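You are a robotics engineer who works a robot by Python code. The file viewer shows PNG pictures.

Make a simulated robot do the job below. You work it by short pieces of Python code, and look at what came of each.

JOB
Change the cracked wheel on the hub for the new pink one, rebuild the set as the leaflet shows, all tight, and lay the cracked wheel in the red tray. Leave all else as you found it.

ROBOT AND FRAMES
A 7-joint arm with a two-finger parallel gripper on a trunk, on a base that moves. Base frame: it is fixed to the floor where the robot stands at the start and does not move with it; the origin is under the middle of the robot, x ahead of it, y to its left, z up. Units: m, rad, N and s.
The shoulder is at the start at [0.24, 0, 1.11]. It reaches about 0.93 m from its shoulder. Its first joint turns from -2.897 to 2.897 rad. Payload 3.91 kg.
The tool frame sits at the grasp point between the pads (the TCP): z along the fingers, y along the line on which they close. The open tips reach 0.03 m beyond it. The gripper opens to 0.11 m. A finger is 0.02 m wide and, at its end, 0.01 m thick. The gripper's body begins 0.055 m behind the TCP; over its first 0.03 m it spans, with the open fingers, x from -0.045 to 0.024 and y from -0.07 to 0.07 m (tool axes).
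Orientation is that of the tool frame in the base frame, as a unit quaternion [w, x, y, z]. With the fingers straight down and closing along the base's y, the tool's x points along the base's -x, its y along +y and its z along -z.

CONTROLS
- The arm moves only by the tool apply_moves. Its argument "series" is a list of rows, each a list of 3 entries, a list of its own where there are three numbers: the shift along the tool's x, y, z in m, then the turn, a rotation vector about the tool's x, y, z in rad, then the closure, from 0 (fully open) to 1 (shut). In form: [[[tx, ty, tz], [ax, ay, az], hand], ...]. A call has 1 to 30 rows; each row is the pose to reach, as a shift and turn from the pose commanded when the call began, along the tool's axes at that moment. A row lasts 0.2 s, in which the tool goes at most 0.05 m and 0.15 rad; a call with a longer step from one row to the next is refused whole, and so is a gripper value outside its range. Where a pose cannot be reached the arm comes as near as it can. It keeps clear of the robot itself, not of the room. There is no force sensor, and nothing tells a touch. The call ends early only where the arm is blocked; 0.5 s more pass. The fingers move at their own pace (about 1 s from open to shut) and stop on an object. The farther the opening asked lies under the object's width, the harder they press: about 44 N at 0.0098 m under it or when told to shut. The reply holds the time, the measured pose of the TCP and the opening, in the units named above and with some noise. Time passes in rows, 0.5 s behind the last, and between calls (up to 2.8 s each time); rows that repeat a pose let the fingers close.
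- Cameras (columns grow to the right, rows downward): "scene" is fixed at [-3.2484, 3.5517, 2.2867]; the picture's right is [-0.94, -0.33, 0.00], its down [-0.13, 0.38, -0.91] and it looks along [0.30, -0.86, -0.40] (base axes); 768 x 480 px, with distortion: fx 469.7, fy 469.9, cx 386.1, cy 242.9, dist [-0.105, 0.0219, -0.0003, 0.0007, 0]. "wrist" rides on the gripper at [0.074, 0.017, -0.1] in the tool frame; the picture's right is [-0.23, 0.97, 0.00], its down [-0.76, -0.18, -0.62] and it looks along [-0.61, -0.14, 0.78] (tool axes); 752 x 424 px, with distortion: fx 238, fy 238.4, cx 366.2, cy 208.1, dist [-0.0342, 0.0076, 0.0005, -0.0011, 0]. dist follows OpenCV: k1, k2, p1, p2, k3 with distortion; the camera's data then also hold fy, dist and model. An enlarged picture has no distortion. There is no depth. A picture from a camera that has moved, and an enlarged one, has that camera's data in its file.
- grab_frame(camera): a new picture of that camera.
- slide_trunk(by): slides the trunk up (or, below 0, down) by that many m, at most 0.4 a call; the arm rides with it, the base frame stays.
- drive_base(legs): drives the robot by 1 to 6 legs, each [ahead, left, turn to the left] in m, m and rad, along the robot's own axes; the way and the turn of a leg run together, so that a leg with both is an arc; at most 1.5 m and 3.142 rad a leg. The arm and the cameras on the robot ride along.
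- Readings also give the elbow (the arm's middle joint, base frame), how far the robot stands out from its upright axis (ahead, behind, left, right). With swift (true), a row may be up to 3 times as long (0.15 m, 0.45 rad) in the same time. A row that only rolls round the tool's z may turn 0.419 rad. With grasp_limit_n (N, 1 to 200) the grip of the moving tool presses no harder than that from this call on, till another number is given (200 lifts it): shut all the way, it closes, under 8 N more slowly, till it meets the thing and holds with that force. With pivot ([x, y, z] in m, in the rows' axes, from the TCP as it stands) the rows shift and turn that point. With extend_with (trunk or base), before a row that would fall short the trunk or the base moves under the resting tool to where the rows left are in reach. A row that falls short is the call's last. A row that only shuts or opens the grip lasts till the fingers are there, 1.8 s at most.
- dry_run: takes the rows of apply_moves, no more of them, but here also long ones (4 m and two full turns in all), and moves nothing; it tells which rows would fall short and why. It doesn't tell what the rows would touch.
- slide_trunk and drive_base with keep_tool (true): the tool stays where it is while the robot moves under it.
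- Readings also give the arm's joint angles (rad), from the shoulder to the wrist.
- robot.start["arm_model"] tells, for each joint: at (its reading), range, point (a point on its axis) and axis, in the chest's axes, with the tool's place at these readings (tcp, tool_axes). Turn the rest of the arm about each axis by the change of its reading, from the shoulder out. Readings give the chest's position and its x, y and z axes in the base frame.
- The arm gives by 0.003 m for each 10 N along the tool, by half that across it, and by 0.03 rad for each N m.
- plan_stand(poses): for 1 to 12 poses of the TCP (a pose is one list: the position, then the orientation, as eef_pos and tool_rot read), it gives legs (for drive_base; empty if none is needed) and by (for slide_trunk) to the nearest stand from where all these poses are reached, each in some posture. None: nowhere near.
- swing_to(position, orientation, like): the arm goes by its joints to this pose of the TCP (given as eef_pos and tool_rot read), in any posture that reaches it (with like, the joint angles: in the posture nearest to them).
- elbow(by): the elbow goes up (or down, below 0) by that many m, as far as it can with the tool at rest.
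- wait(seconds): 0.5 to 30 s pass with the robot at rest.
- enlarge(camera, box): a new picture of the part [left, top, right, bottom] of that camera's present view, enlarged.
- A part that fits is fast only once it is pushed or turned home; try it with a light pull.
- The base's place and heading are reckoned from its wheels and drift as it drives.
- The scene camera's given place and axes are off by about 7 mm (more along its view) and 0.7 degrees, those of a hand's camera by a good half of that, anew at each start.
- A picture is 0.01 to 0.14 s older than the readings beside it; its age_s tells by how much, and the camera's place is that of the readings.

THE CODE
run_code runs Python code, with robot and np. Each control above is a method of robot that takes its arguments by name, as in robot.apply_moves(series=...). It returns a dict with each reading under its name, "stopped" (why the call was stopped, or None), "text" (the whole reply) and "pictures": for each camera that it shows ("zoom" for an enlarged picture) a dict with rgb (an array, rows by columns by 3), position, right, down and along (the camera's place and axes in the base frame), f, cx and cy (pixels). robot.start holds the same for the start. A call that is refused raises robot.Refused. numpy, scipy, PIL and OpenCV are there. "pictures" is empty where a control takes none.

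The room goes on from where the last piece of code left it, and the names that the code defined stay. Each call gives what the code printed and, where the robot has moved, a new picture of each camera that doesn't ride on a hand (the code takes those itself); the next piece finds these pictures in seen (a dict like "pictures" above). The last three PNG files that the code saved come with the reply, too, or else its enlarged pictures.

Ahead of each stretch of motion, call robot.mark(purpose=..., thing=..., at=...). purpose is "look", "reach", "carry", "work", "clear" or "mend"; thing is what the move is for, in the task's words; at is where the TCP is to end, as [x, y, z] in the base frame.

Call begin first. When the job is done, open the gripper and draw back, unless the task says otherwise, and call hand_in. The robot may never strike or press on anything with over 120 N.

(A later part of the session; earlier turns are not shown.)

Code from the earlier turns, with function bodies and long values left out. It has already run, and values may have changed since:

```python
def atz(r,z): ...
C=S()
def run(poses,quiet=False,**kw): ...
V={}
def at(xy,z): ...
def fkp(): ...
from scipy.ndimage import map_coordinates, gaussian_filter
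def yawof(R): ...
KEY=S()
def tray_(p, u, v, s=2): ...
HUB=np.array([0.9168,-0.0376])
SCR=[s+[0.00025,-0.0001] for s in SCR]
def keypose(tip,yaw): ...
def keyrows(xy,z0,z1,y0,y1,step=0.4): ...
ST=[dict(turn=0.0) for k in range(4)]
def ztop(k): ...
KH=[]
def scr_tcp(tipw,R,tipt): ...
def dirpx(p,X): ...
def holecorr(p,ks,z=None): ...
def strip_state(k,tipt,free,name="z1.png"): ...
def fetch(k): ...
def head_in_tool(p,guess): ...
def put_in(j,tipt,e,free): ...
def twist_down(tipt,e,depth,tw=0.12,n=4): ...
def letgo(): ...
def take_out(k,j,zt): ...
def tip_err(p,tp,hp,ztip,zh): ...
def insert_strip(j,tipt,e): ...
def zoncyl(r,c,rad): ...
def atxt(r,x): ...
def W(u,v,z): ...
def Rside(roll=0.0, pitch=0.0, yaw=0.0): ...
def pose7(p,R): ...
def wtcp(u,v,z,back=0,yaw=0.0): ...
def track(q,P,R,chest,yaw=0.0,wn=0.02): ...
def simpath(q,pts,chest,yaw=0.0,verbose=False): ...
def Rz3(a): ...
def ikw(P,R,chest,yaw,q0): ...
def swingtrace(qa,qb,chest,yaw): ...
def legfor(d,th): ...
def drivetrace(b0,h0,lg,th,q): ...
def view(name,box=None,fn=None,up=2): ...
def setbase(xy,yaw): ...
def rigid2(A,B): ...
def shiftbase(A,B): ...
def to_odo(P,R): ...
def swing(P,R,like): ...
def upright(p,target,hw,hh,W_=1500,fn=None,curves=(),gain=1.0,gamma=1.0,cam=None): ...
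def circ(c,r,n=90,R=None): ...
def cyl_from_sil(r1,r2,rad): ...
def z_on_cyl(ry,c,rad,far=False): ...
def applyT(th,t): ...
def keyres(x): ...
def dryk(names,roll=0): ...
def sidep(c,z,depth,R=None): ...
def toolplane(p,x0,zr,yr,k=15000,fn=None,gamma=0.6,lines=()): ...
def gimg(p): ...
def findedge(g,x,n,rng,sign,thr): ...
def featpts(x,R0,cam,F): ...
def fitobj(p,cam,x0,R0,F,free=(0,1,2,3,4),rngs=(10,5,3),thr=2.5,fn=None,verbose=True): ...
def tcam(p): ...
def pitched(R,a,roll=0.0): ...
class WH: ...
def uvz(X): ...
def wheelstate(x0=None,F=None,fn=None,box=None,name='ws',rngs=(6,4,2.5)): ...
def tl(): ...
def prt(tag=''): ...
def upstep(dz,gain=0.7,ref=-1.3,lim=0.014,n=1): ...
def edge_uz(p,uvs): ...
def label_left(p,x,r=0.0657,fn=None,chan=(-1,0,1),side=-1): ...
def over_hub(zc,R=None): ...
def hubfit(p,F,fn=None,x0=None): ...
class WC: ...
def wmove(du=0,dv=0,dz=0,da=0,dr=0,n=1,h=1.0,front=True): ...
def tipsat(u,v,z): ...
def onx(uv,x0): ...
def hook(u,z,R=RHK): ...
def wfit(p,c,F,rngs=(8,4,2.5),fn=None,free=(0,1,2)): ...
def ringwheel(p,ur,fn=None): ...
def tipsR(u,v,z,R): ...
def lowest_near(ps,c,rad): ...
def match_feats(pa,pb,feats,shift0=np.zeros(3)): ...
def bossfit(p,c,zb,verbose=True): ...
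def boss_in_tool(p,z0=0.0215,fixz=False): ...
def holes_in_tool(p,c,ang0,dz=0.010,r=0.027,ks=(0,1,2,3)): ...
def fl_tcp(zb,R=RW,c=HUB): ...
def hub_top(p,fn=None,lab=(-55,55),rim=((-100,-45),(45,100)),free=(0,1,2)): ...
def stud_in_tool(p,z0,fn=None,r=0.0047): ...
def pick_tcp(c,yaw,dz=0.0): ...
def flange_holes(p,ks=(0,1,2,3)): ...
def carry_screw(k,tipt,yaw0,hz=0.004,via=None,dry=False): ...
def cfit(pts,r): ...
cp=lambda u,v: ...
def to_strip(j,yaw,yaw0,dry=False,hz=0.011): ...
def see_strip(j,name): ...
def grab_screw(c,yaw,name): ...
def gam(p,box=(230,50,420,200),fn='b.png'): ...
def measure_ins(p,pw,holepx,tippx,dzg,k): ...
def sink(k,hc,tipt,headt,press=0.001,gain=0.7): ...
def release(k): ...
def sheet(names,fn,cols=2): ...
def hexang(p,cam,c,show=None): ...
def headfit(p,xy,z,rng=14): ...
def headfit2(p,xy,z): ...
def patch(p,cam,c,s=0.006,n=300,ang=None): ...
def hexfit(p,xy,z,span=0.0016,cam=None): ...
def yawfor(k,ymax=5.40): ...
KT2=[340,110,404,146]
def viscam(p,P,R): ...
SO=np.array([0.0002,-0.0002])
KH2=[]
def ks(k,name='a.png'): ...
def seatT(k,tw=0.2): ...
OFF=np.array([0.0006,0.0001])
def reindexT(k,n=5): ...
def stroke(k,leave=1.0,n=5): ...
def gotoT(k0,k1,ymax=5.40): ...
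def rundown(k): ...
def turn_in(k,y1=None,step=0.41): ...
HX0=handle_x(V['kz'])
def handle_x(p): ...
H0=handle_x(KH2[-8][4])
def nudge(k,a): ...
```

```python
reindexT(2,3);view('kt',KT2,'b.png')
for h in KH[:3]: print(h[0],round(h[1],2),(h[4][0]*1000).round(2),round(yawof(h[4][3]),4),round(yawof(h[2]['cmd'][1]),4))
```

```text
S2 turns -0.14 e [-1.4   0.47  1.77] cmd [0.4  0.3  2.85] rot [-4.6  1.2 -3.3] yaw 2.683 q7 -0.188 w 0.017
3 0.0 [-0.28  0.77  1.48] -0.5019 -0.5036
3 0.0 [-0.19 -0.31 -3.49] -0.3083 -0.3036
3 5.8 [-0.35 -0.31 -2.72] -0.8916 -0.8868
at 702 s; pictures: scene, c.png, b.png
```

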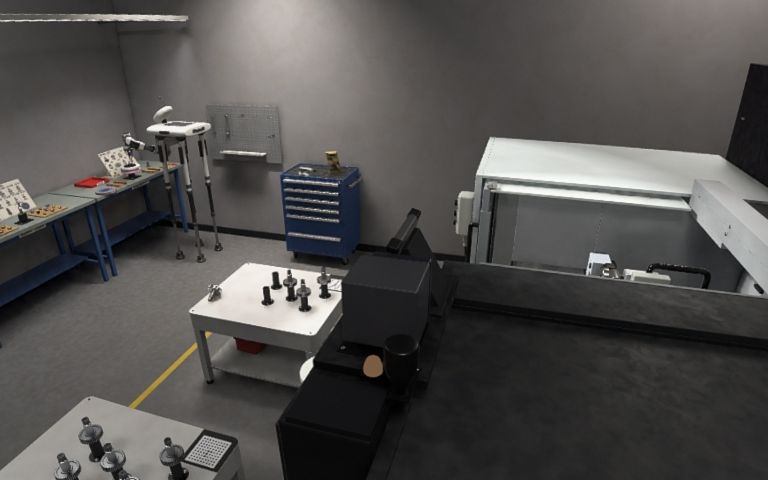

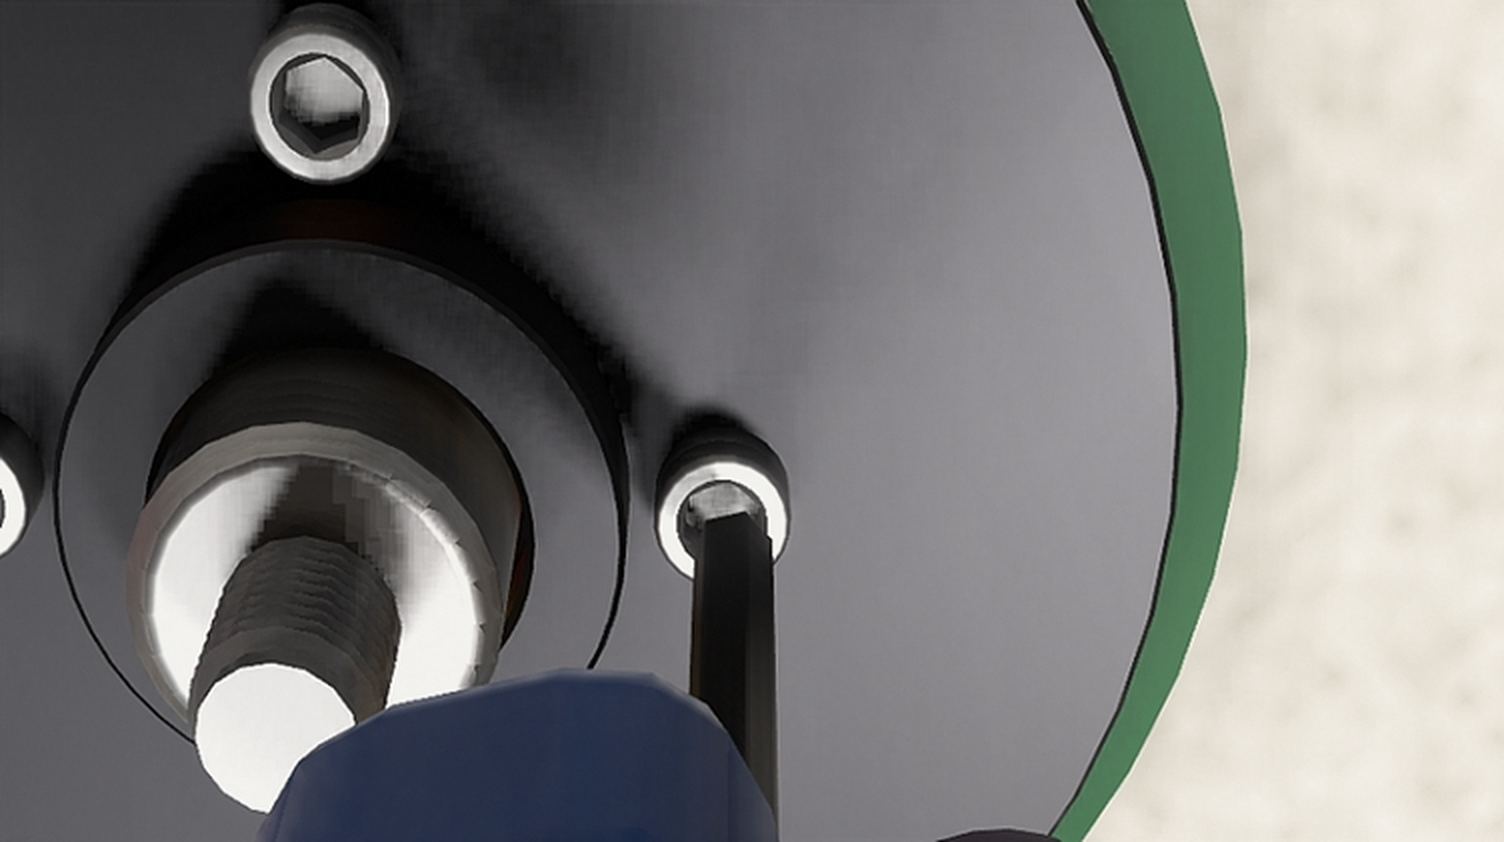

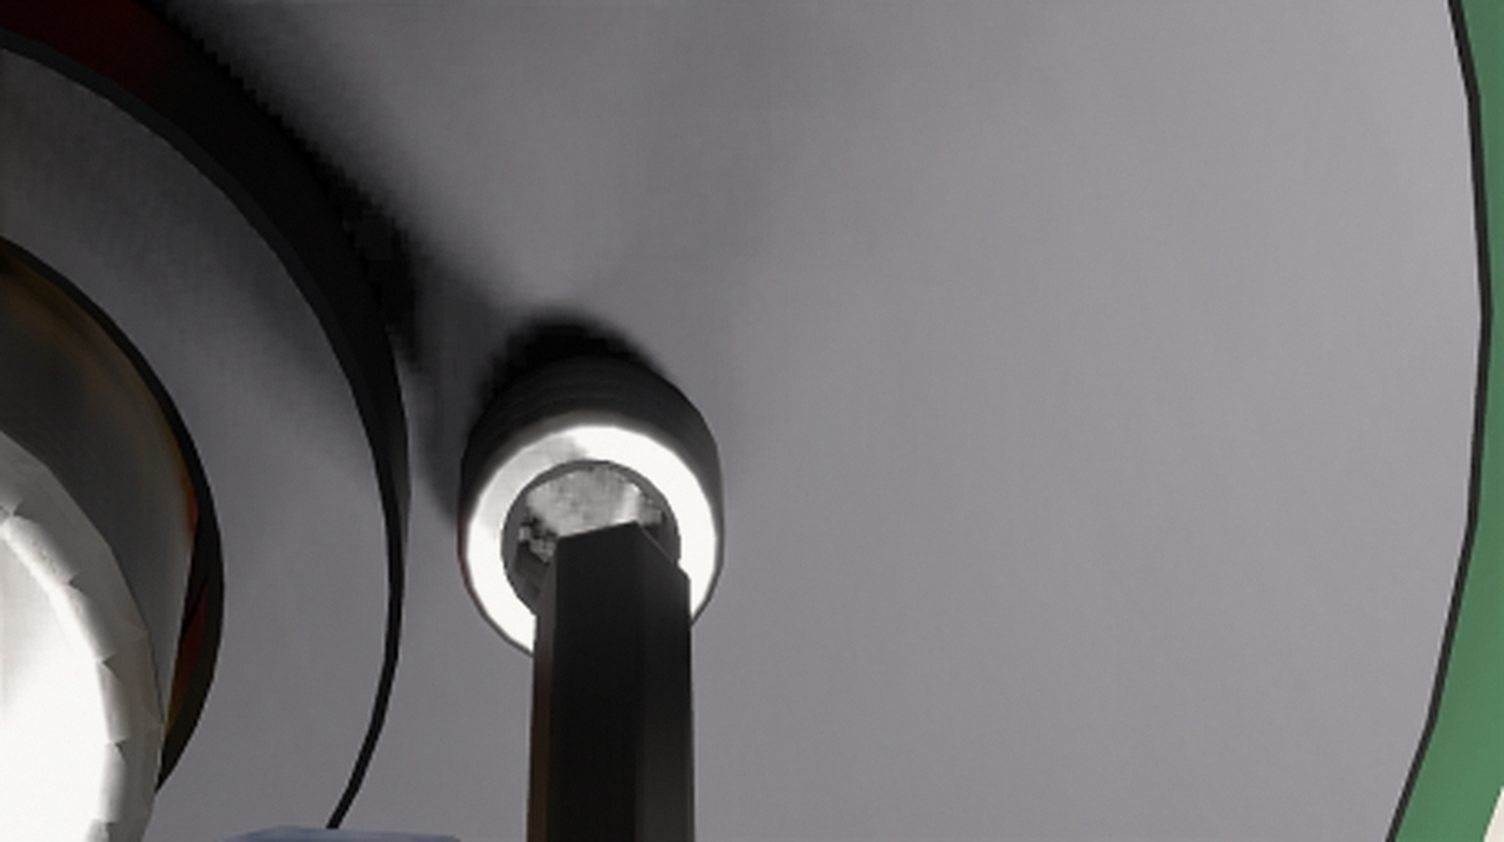

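```python
p=V['kt']
vs=np.array([atz(tray_(p,*q),KEY.tip[2]) for q in [(557,539),(637,521),(690,577)]]);kc=vs[0]+vs[2]-vs[1];print(kc*1000)
KEY.tip=kc.copy();ks(2)
e=seatT(2,tw=0.17);ST[2]['turn']-=0.07
print(np.nanmedian(handle_x(V['kz'])-H0))
if e[2]<-0.0027 and KEY.re[2]<0.012:
    KEY.xy=0.5*(KEY.xy+SCR[2]+OFF)
    for i in range(5):
        nudge(2,0.24)
        if KEY.re[2]>0.012 or abs(KEY.hx)>3 or C.r['gripper_width']>0.0175: break
```

```text
[-0.8675 -0.2275 99.7   ]
S2 turns -0.14 e [-1.64  0.55  1.77] cmd [0.16 0.38 2.85] rot [-4.6  1.2 -3.3] yaw 2.683 q7 -0.188 w 0.017
S2 turns -0.14 e [-0.28  0.61 -0.87] cmd [ 1.8  -0.17 -3.62] rot [-0.5  3.7  4.9] yaw 2.513 q7 -0.038 w 0.017
-0.001570472509501819
at 704 s; pictures: scene, a.png
```

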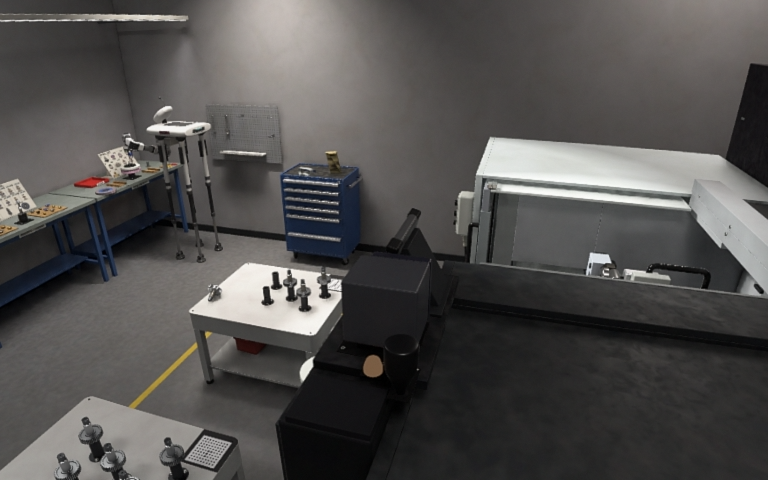

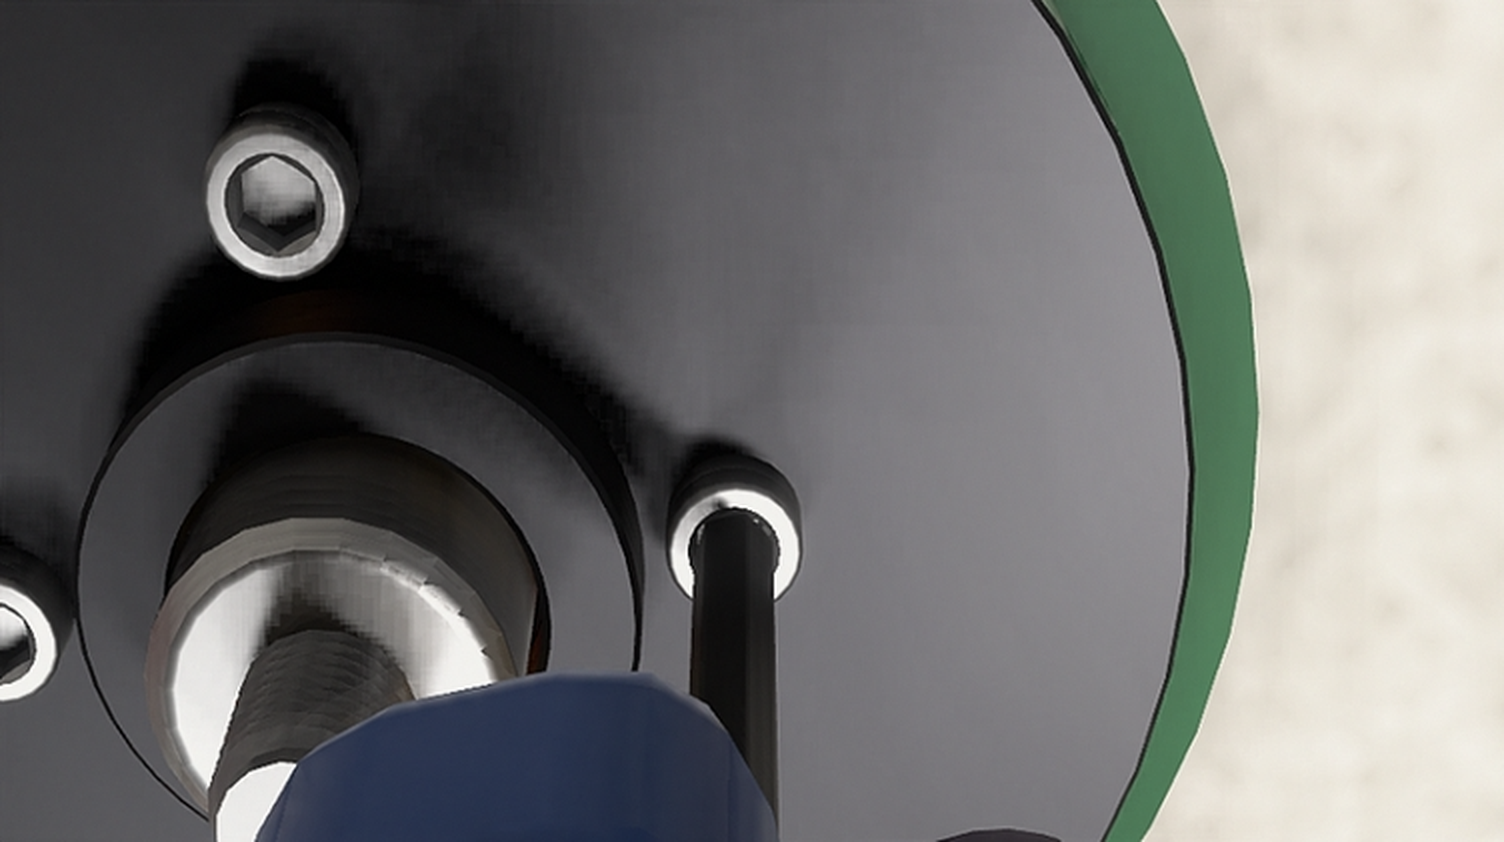

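```python
def reseatT(k):
    e=KEY.e;xy=KEY.xy-0.7*e[:2];z=ztop(k)+KEY.dz
    seq=[(-0.002,0.08),(-0.0022,0.16),(-0.003,0.19),(-0.004,0.13),(-0.0046,0.07),(-0.0047,0.02)]
    run([keypose(at(xy,z+dz),KEY.yaw+dy)+(1.0,) for dz,dy in seq],quiet=True);KEY.yaw+=0.02;KEY.xy=xy
    return ks(k)
robot.mark(purpose="mend",thing="hex key in the screw's socket",at=(C.p-[0,0,0.001]).tolist())
e=reseatT(2);view('kt',KT2,'b.png')
```

```text
S2 turns -0.15 e [-0.48  0.64 -1.03] cmd [ 2.   -0.59 -3.62] rot [ 5.1  4.9 14.2] yaw 2.533 q7 -0.096 w 0.017
at 706 s; pictures: scene, a.png, b.png
```

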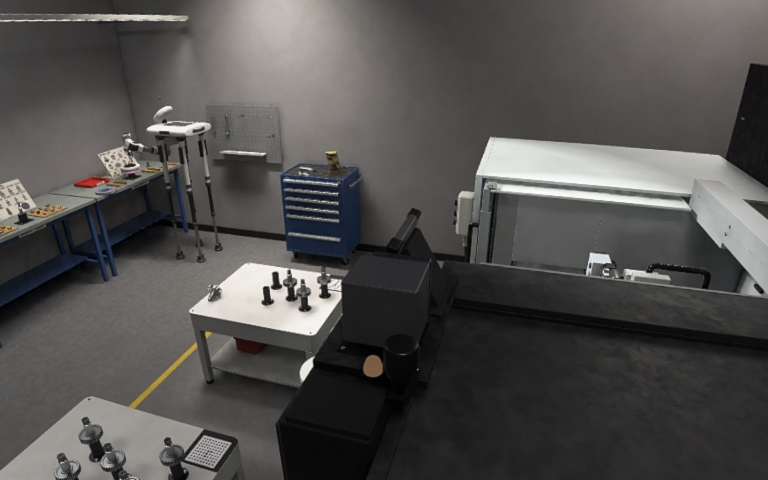

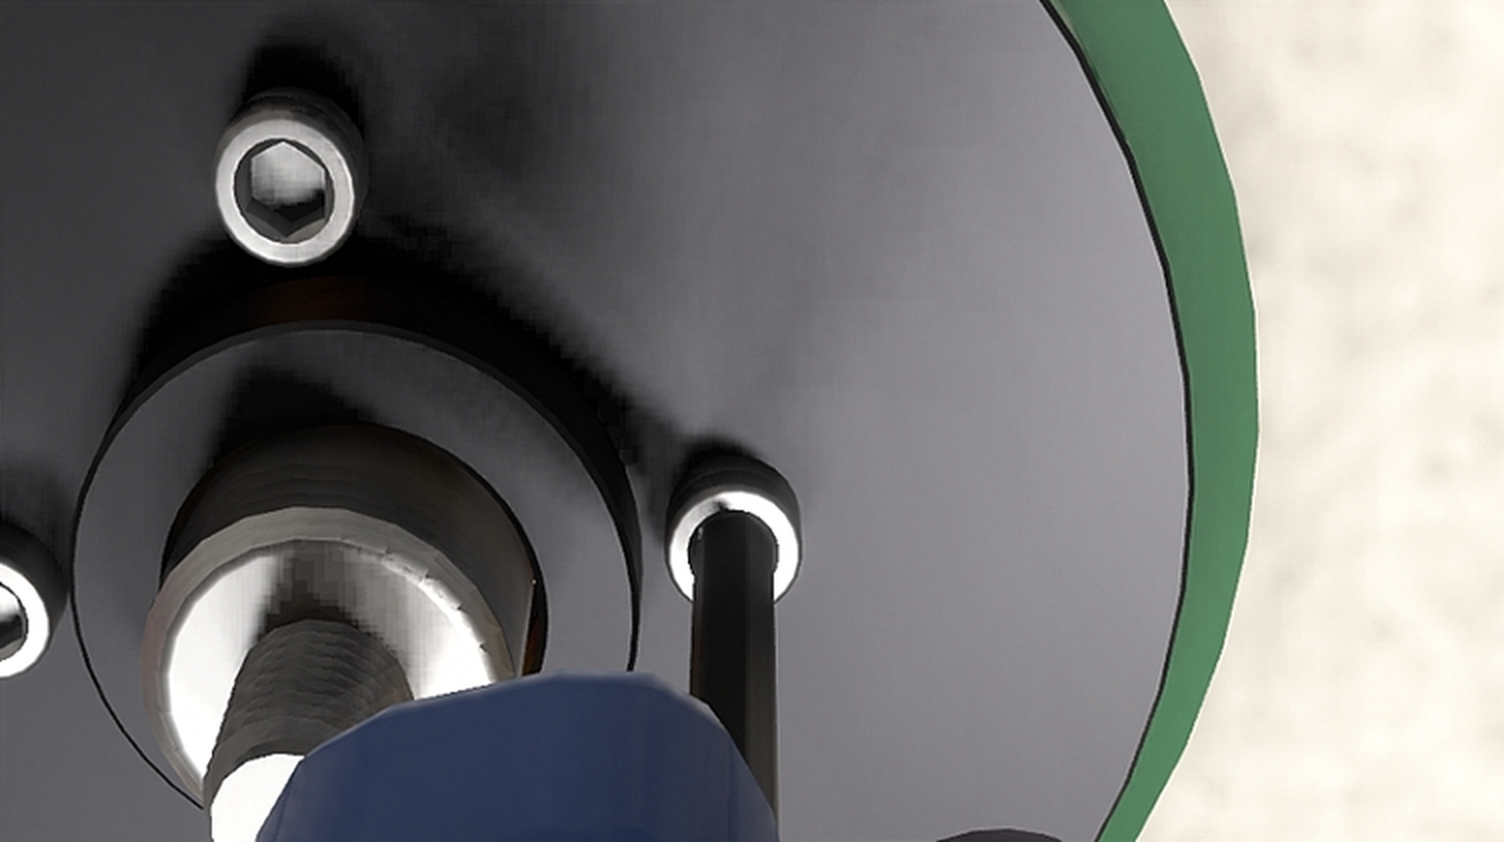

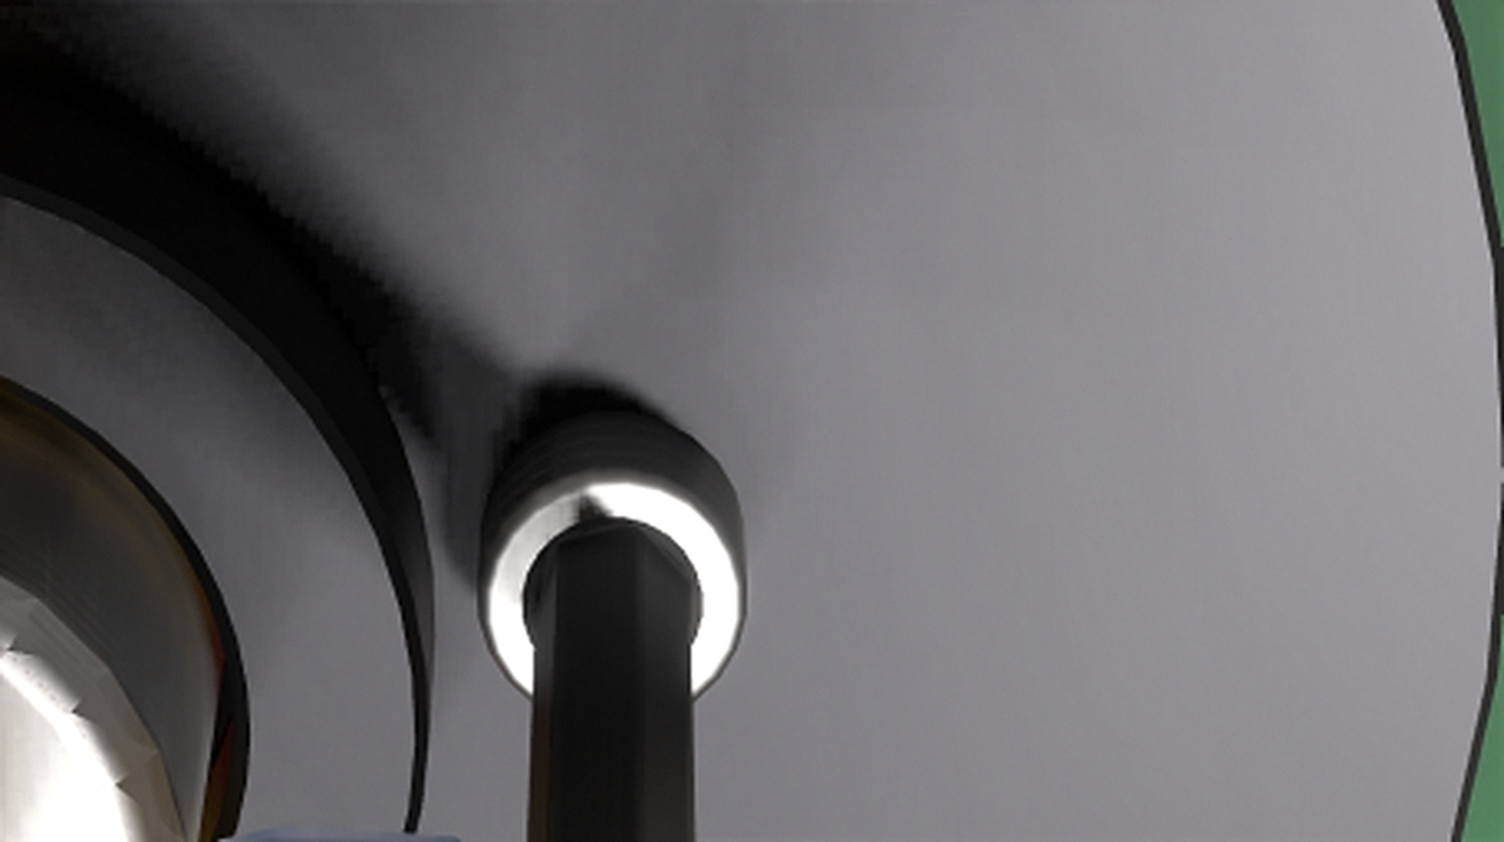

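```python
k=2;xy=SCR[k]+SO+np.array([0.0012,0.0004]);z=ztop(k)+KEY.dz
run([keypose(at(xy,z+dz),y)+(1.0,) for dz,y in [(-0.003,2.60),(-0.004,2.65),(-0.0047,2.67),(-0.005,2.63)]],quiet=True);KEY.yaw=2.63;KEY.xy=xy
e=ks(2)
```

```text
S2 turns -0.15 e [-0.38  0.58 -3.33] cmd [ 1.2   0.4  -3.92] rot [1.1 1.3 7.1] yaw 2.630 q7 -0.178 w 0.017
at 707 s; pictures: scene, a.png
```

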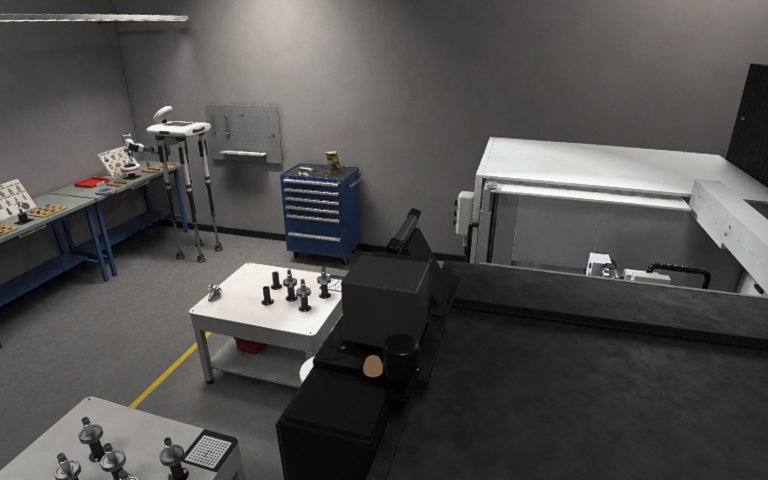

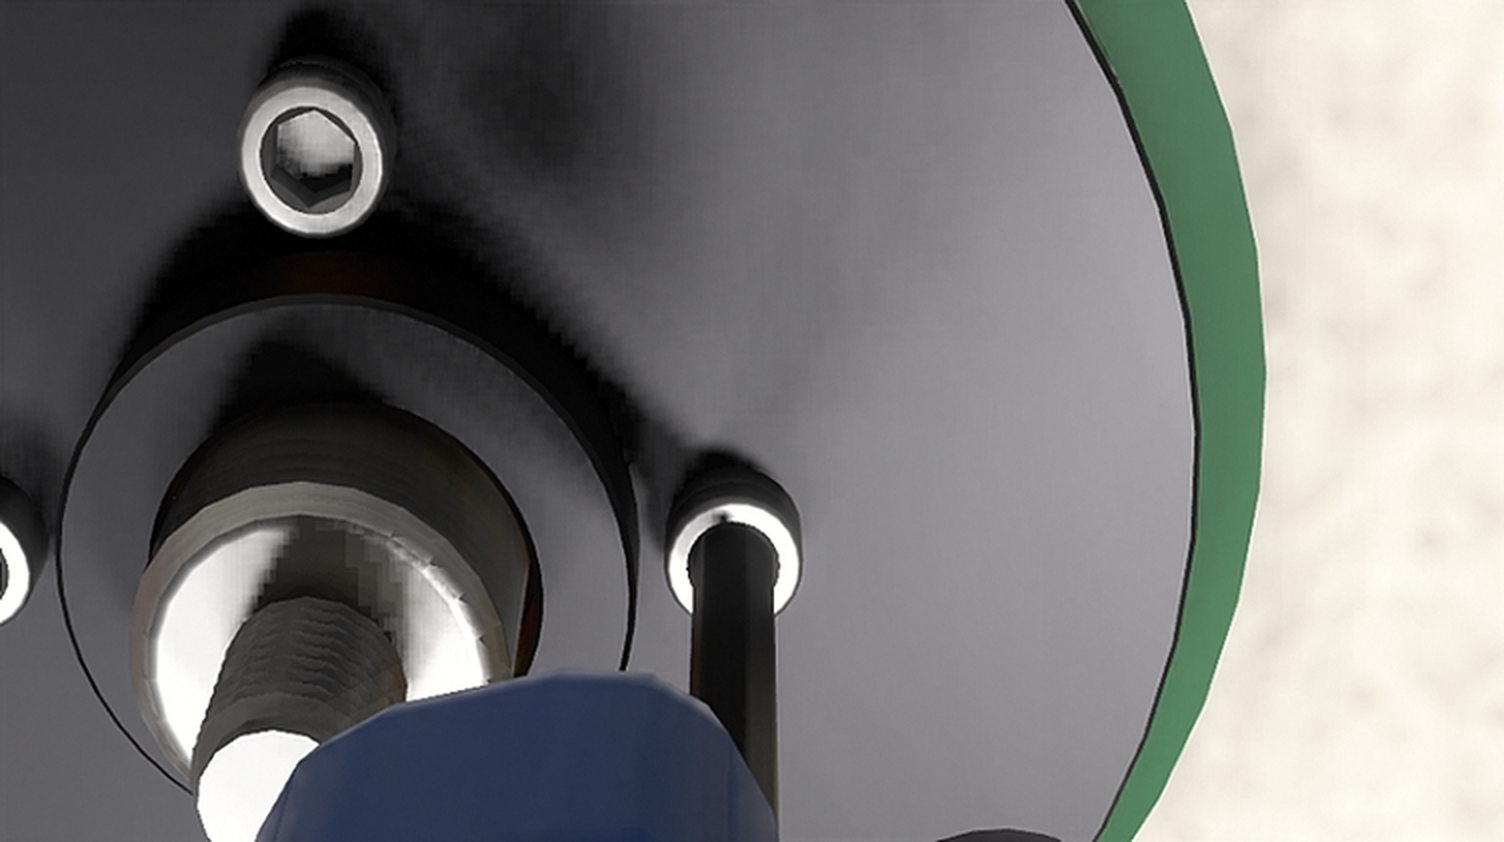

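```python
robot.mark(purpose="work",thing="flange screw, with the hex key",at=C.p.tolist())
ST[2]['turn']=-0.90+0.05
for i in range(5):
    nudge(2,0.2)
    if KEY.re[2]>0.018 or abs(KEY.hx)>3 or C.r['gripper_width']>0.0175: break
```

```text
S2 turns -0.17 e [-0.55  0.81 -3.18] cmd [ 1.2   0.4  -3.52] rot [-2.3  0.8 10.3] yaw 2.430 q7 0.005 w 0.017
   turn -1.05 lag 0.0103 handle -0.3 px
S2 turns -0.20 e [-0.43  0.74 -3.25] cmd [ 1.2   0.4  -3.52] rot [ 1.5 -2.3 14.8] yaw 2.230 q7 0.185 w 0.017
   turn -1.25 lag 0.0148 handle -0.7 px
S2 turns -0.23 e [-0.49  0.88 -3.1 ] cmd [ 1.2   0.4  -3.52] rot [-1.9 -3.3 10. ] yaw 2.030 q7 0.386 w 0.017
   turn -1.45 lag 0.0100 handle -0.8 px
S2 turns -0.26 e [-0.3   0.73 -3.18] cmd [ 1.2   0.4  -3.52] rot [-2.8 -4.5 20.4] yaw 1.830 q7 0.581 w 0.017
   turn -1.65 lag 0.0204 handle -0.5 px
at 709 s; pictures: scene, a.png
```

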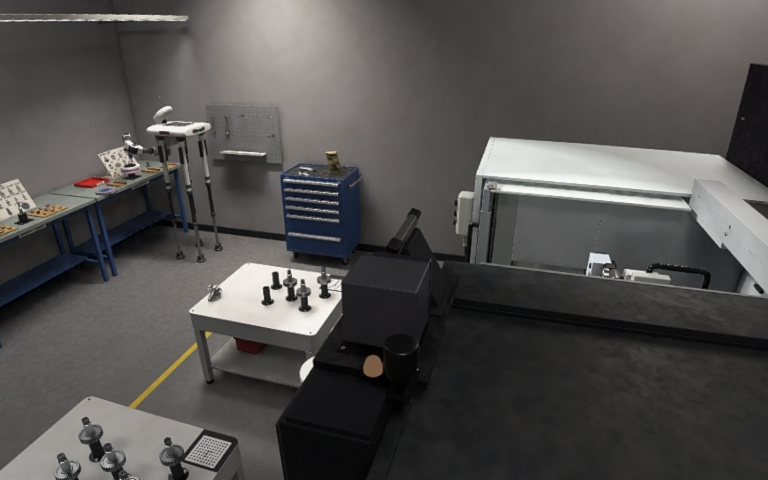

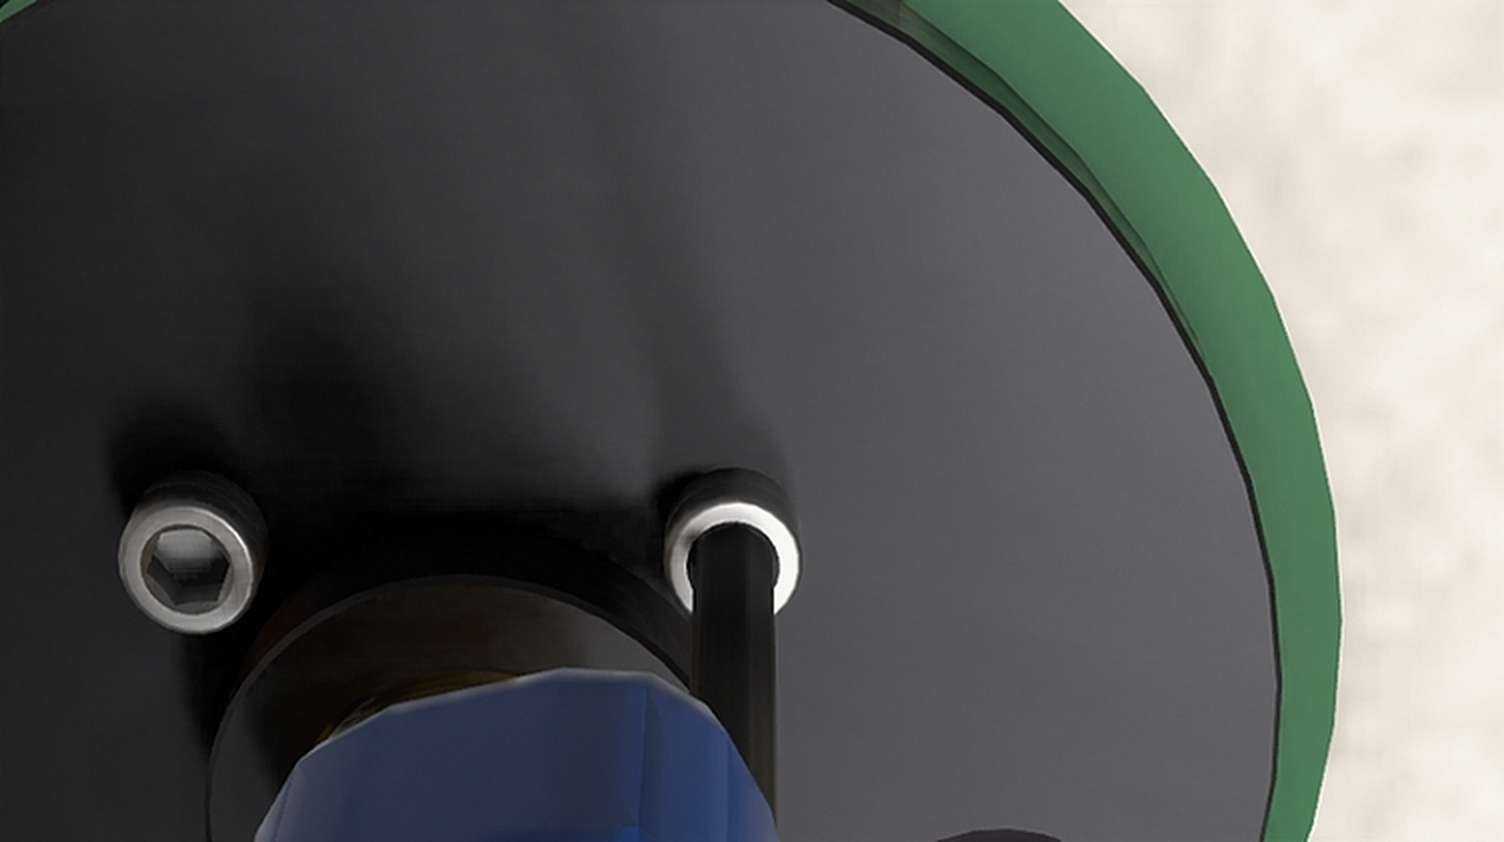

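```python
for i in range(4):
    nudge(2,0.15)
    if KEY.re[2]>0.030 or abs(KEY.hx)>4 or C.r['gripper_width']>0.0178: break
```

```text
S2 turns -0.29 e [-0.35  0.84 -3.09] cmd [ 1.2   0.4  -3.52] rot [-3.6 -6.2 15.4] yaw 1.680 q7 0.724 w 0.017
   turn -1.80 lag 0.0154 handle -0.6 px
S2 turns -0.31 e [-0.15  0.69 -2.98] cmd [ 1.2   0.4  -3.52] rot [-5.7  0.3 12.6] yaw 1.530 q7 0.892 w 0.017
   turn -1.95 lag 0.0126 handle -1.2 px
S2 turns -0.33 e [-0.1   0.68 -3.06] cmd [ 1.2   0.4  -3.52] rot [-3.1  1.3 19.4] yaw 1.380 q7 1.026 w 0.017
   turn -2.10 lag 0.0194 handle -0.8 px
S2 turns -0.36 e [-0.09  0.71 -2.91] cmd [ 1.2   0.4  -3.52] rot [-4.4 -0.3 18.9] yaw 1.230 q7 1.182 w 0.017
   turn -2.25 lag 0.0189 handle -1.0 px
at 712 s; pictures: scene, a.png
```

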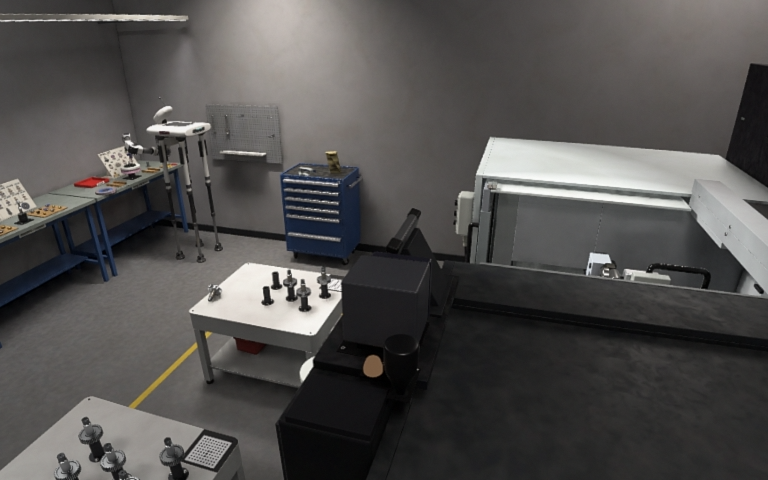

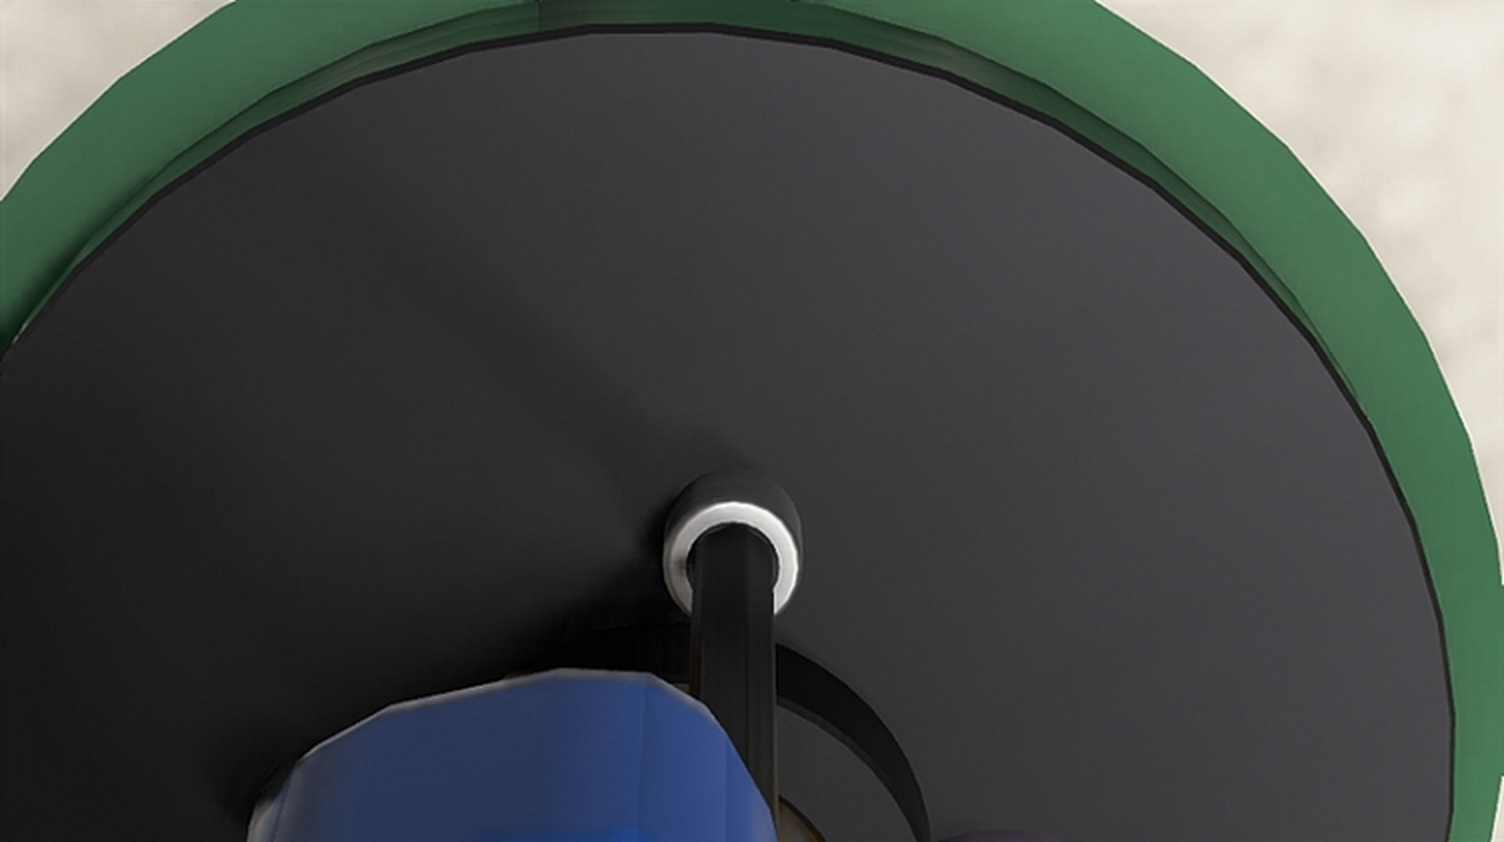

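```python
prev=None
for i,(p_,R_,dp,dr,r) in enumerate(C.log):
    w=r['gripper_width']
    if r['time']<330 and np.linalg.norm(p_[:2]-HUB[:2])<0.04 and (0.016<w<0.018 or 0.037<w<0.041):
        y=yawof(R_);k=int(np.argmin([np.linalg.norm(p_[:2]-s) for s in SCR]))
        if w>0.03 or p_[2]<1.1225: print(i,r['time'],'S%d'%k if w<0.03 else 'nut',round(p_[2],4),round(y,3),'lag',round(dr[2]*1000,1),'dz',round(dp[2]*1000,1),w)
print()
for (p_,R_,dp,dr,r) in C.log[-26:]: print(r['time'],round(yawof(R_),3),'lag',round(dr[2]*1000,1),r['gripper_width'])
```

```text
3 8.4 nut 1.0795 -0.35 lag 0.3 dz -0.9 0.0391
4 10.5 nut 1.0803 2.45 lag 4.5 dz -0.3 0.0391
5 12.5 nut 1.0811 -0.983 lag -2.3 dz -0.6 0.0391
6 20.2 nut 1.0846 -0.983 lag 0.4 dz -2.0 0.0392
7 27.9 nut 1.0862 -0.983 lag -4.0 dz -2.3 0.0392
8 35.6 nut 1.0878 -0.983 lag -0.5 dz -2.0 0.0389
9 44.0 nut 1.0894 -0.983 lag -5.0 dz 0.6 0.0388
10 44.7 nut 1.0924 -0.983 lag -5.0 dz -0.5 0.0388
32 92.9 S2 1.1221 -0.464 lag 1.3 dz 3.4 0.0172
33 94.1 S2 1.1221 -0.344 lag -2.2 dz -0.5 0.0172
34 95.2 S2 1.1213 0.156 lag 3.7 dz 1.5 0.0172
35 98.3 S2 1.1222 -0.987 lag 3.1 dz 0.8 0.0172
37 103.2 S2 1.122 0.19 lag -4.2 dz 0.7 0.0172
51 138.9 S1 1.1211 -0.304 lag -1.7 dz 1.5 0.0172
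52 142.5 S1 1.1222 -0.987 lag -4.9 dz 0.9 0.0172
54 147.4 S1 1.122 0.19 lag 2.0 dz 0.8 0.0172
67 181.2 S0 1.1211 -0.264 lag -7.2 dz 1.6 0.0172
68 185.1 S0 1.1222 -0.837 lag 0.7 dz 1.8 0.0172
70 190.0 S0 1.122 0.34 lag -0.9 dz 1.2 0.0172
83 224.0 S3 1.1211 -0.304 lag -5.7 dz 1.7 0.0172
84 227.9 S3 1.1222 -0.887 lag -6.5 dz 1.5 0.0172
86 232.9 S3 1.122 0.29 lag 4.7 dz 2.9 0.0172
87 234.3 S3 1.122 0.39 lag 0.1 dz 1.1 0.0172

682.7 -1.607 lag -0.4 0.017
685.7 -0.46 lag -4.2 0.017
689.4 -1.407 lag -6.4 0.017
690.8 -1.607 lag -3.2 0.017
693.1 1.141 lag -5.4 0.017
693.9 0.941 lag -6.1 0.017
694.7 0.741 lag -11.2 0.017
695.5 0.541 lag -6.8 0.017
696.2 0.361 lag -1.5 0.017
696.9 0.181 lag -7.2 0.017
697.7 0.001 lag 0.6 0.017
698.4 -0.179 lag -1.7 0.017
699.2 -0.359 lag 0.7 0.017
700.0 -0.559 lag -0.8 0.017
702.4 2.683 lag -7.6 0.017
704.0 2.513 lag -1.6 0.017
705.5 2.533 lag 7.5 0.017
706.7 2.63 lag 0.3 0.017
707.4 2.43 lag 6.7 0.017
708.1 2.23 lag 6.7 0.017
708.8 2.03 lag 6.1 0.017
709.5 1.83 lag 14.6 0.017
710.2 1.68 lag 11.1 0.017
710.9 1.53 lag 4.0 0.017
711.7 1.38 lag 13.8 0.017
712.5 1.23 lag 12.6 0.017
at 712 s; pictures: none, as the robot has not moved
```

```python
print({k:round(ST[k]['turn'],2) for k in range(4)})
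def tipcheck():
    p=view('kt',KT2,'b.png');return p
e=gotoT(2,0,ymax=5.46);tipcheck()
e=seatT(0)
if e[2]<-0.0027:
    ST[0]['turn']-=0.1
    xy=0.5*(KEY.xy+SCR[0]+OFF);KEY.xy=xy
    e=turn_in(0,KEY.yaw-(ST[0]['turn']+0.9),step=0.38);print(np.nanmedian(handle_x(V['kz'])-H0),ST[0]['turn'])
```

```text
{0: np.float64(3.72), 1: np.float64(4.47), 2: -2.25, 3: np.float64(4.07)}
S0 turns 0.59 e [-0.55  0.32  3.1 ] cmd [0.4 0.3 2.8] rot [-1.3 -1.6 -0.9] yaw 4.956 q7 -2.342 w 0.017
S0 turns 0.59 e [ 0.17 -0.65  0.36] cmd [ 0.95 -0.02 -5.  ] rot [-0.8 -6.   1.4] yaw 4.756 q7 -2.162 w 0.017
at 717 s; pictures: scene, c.png, b.png, a.png
```

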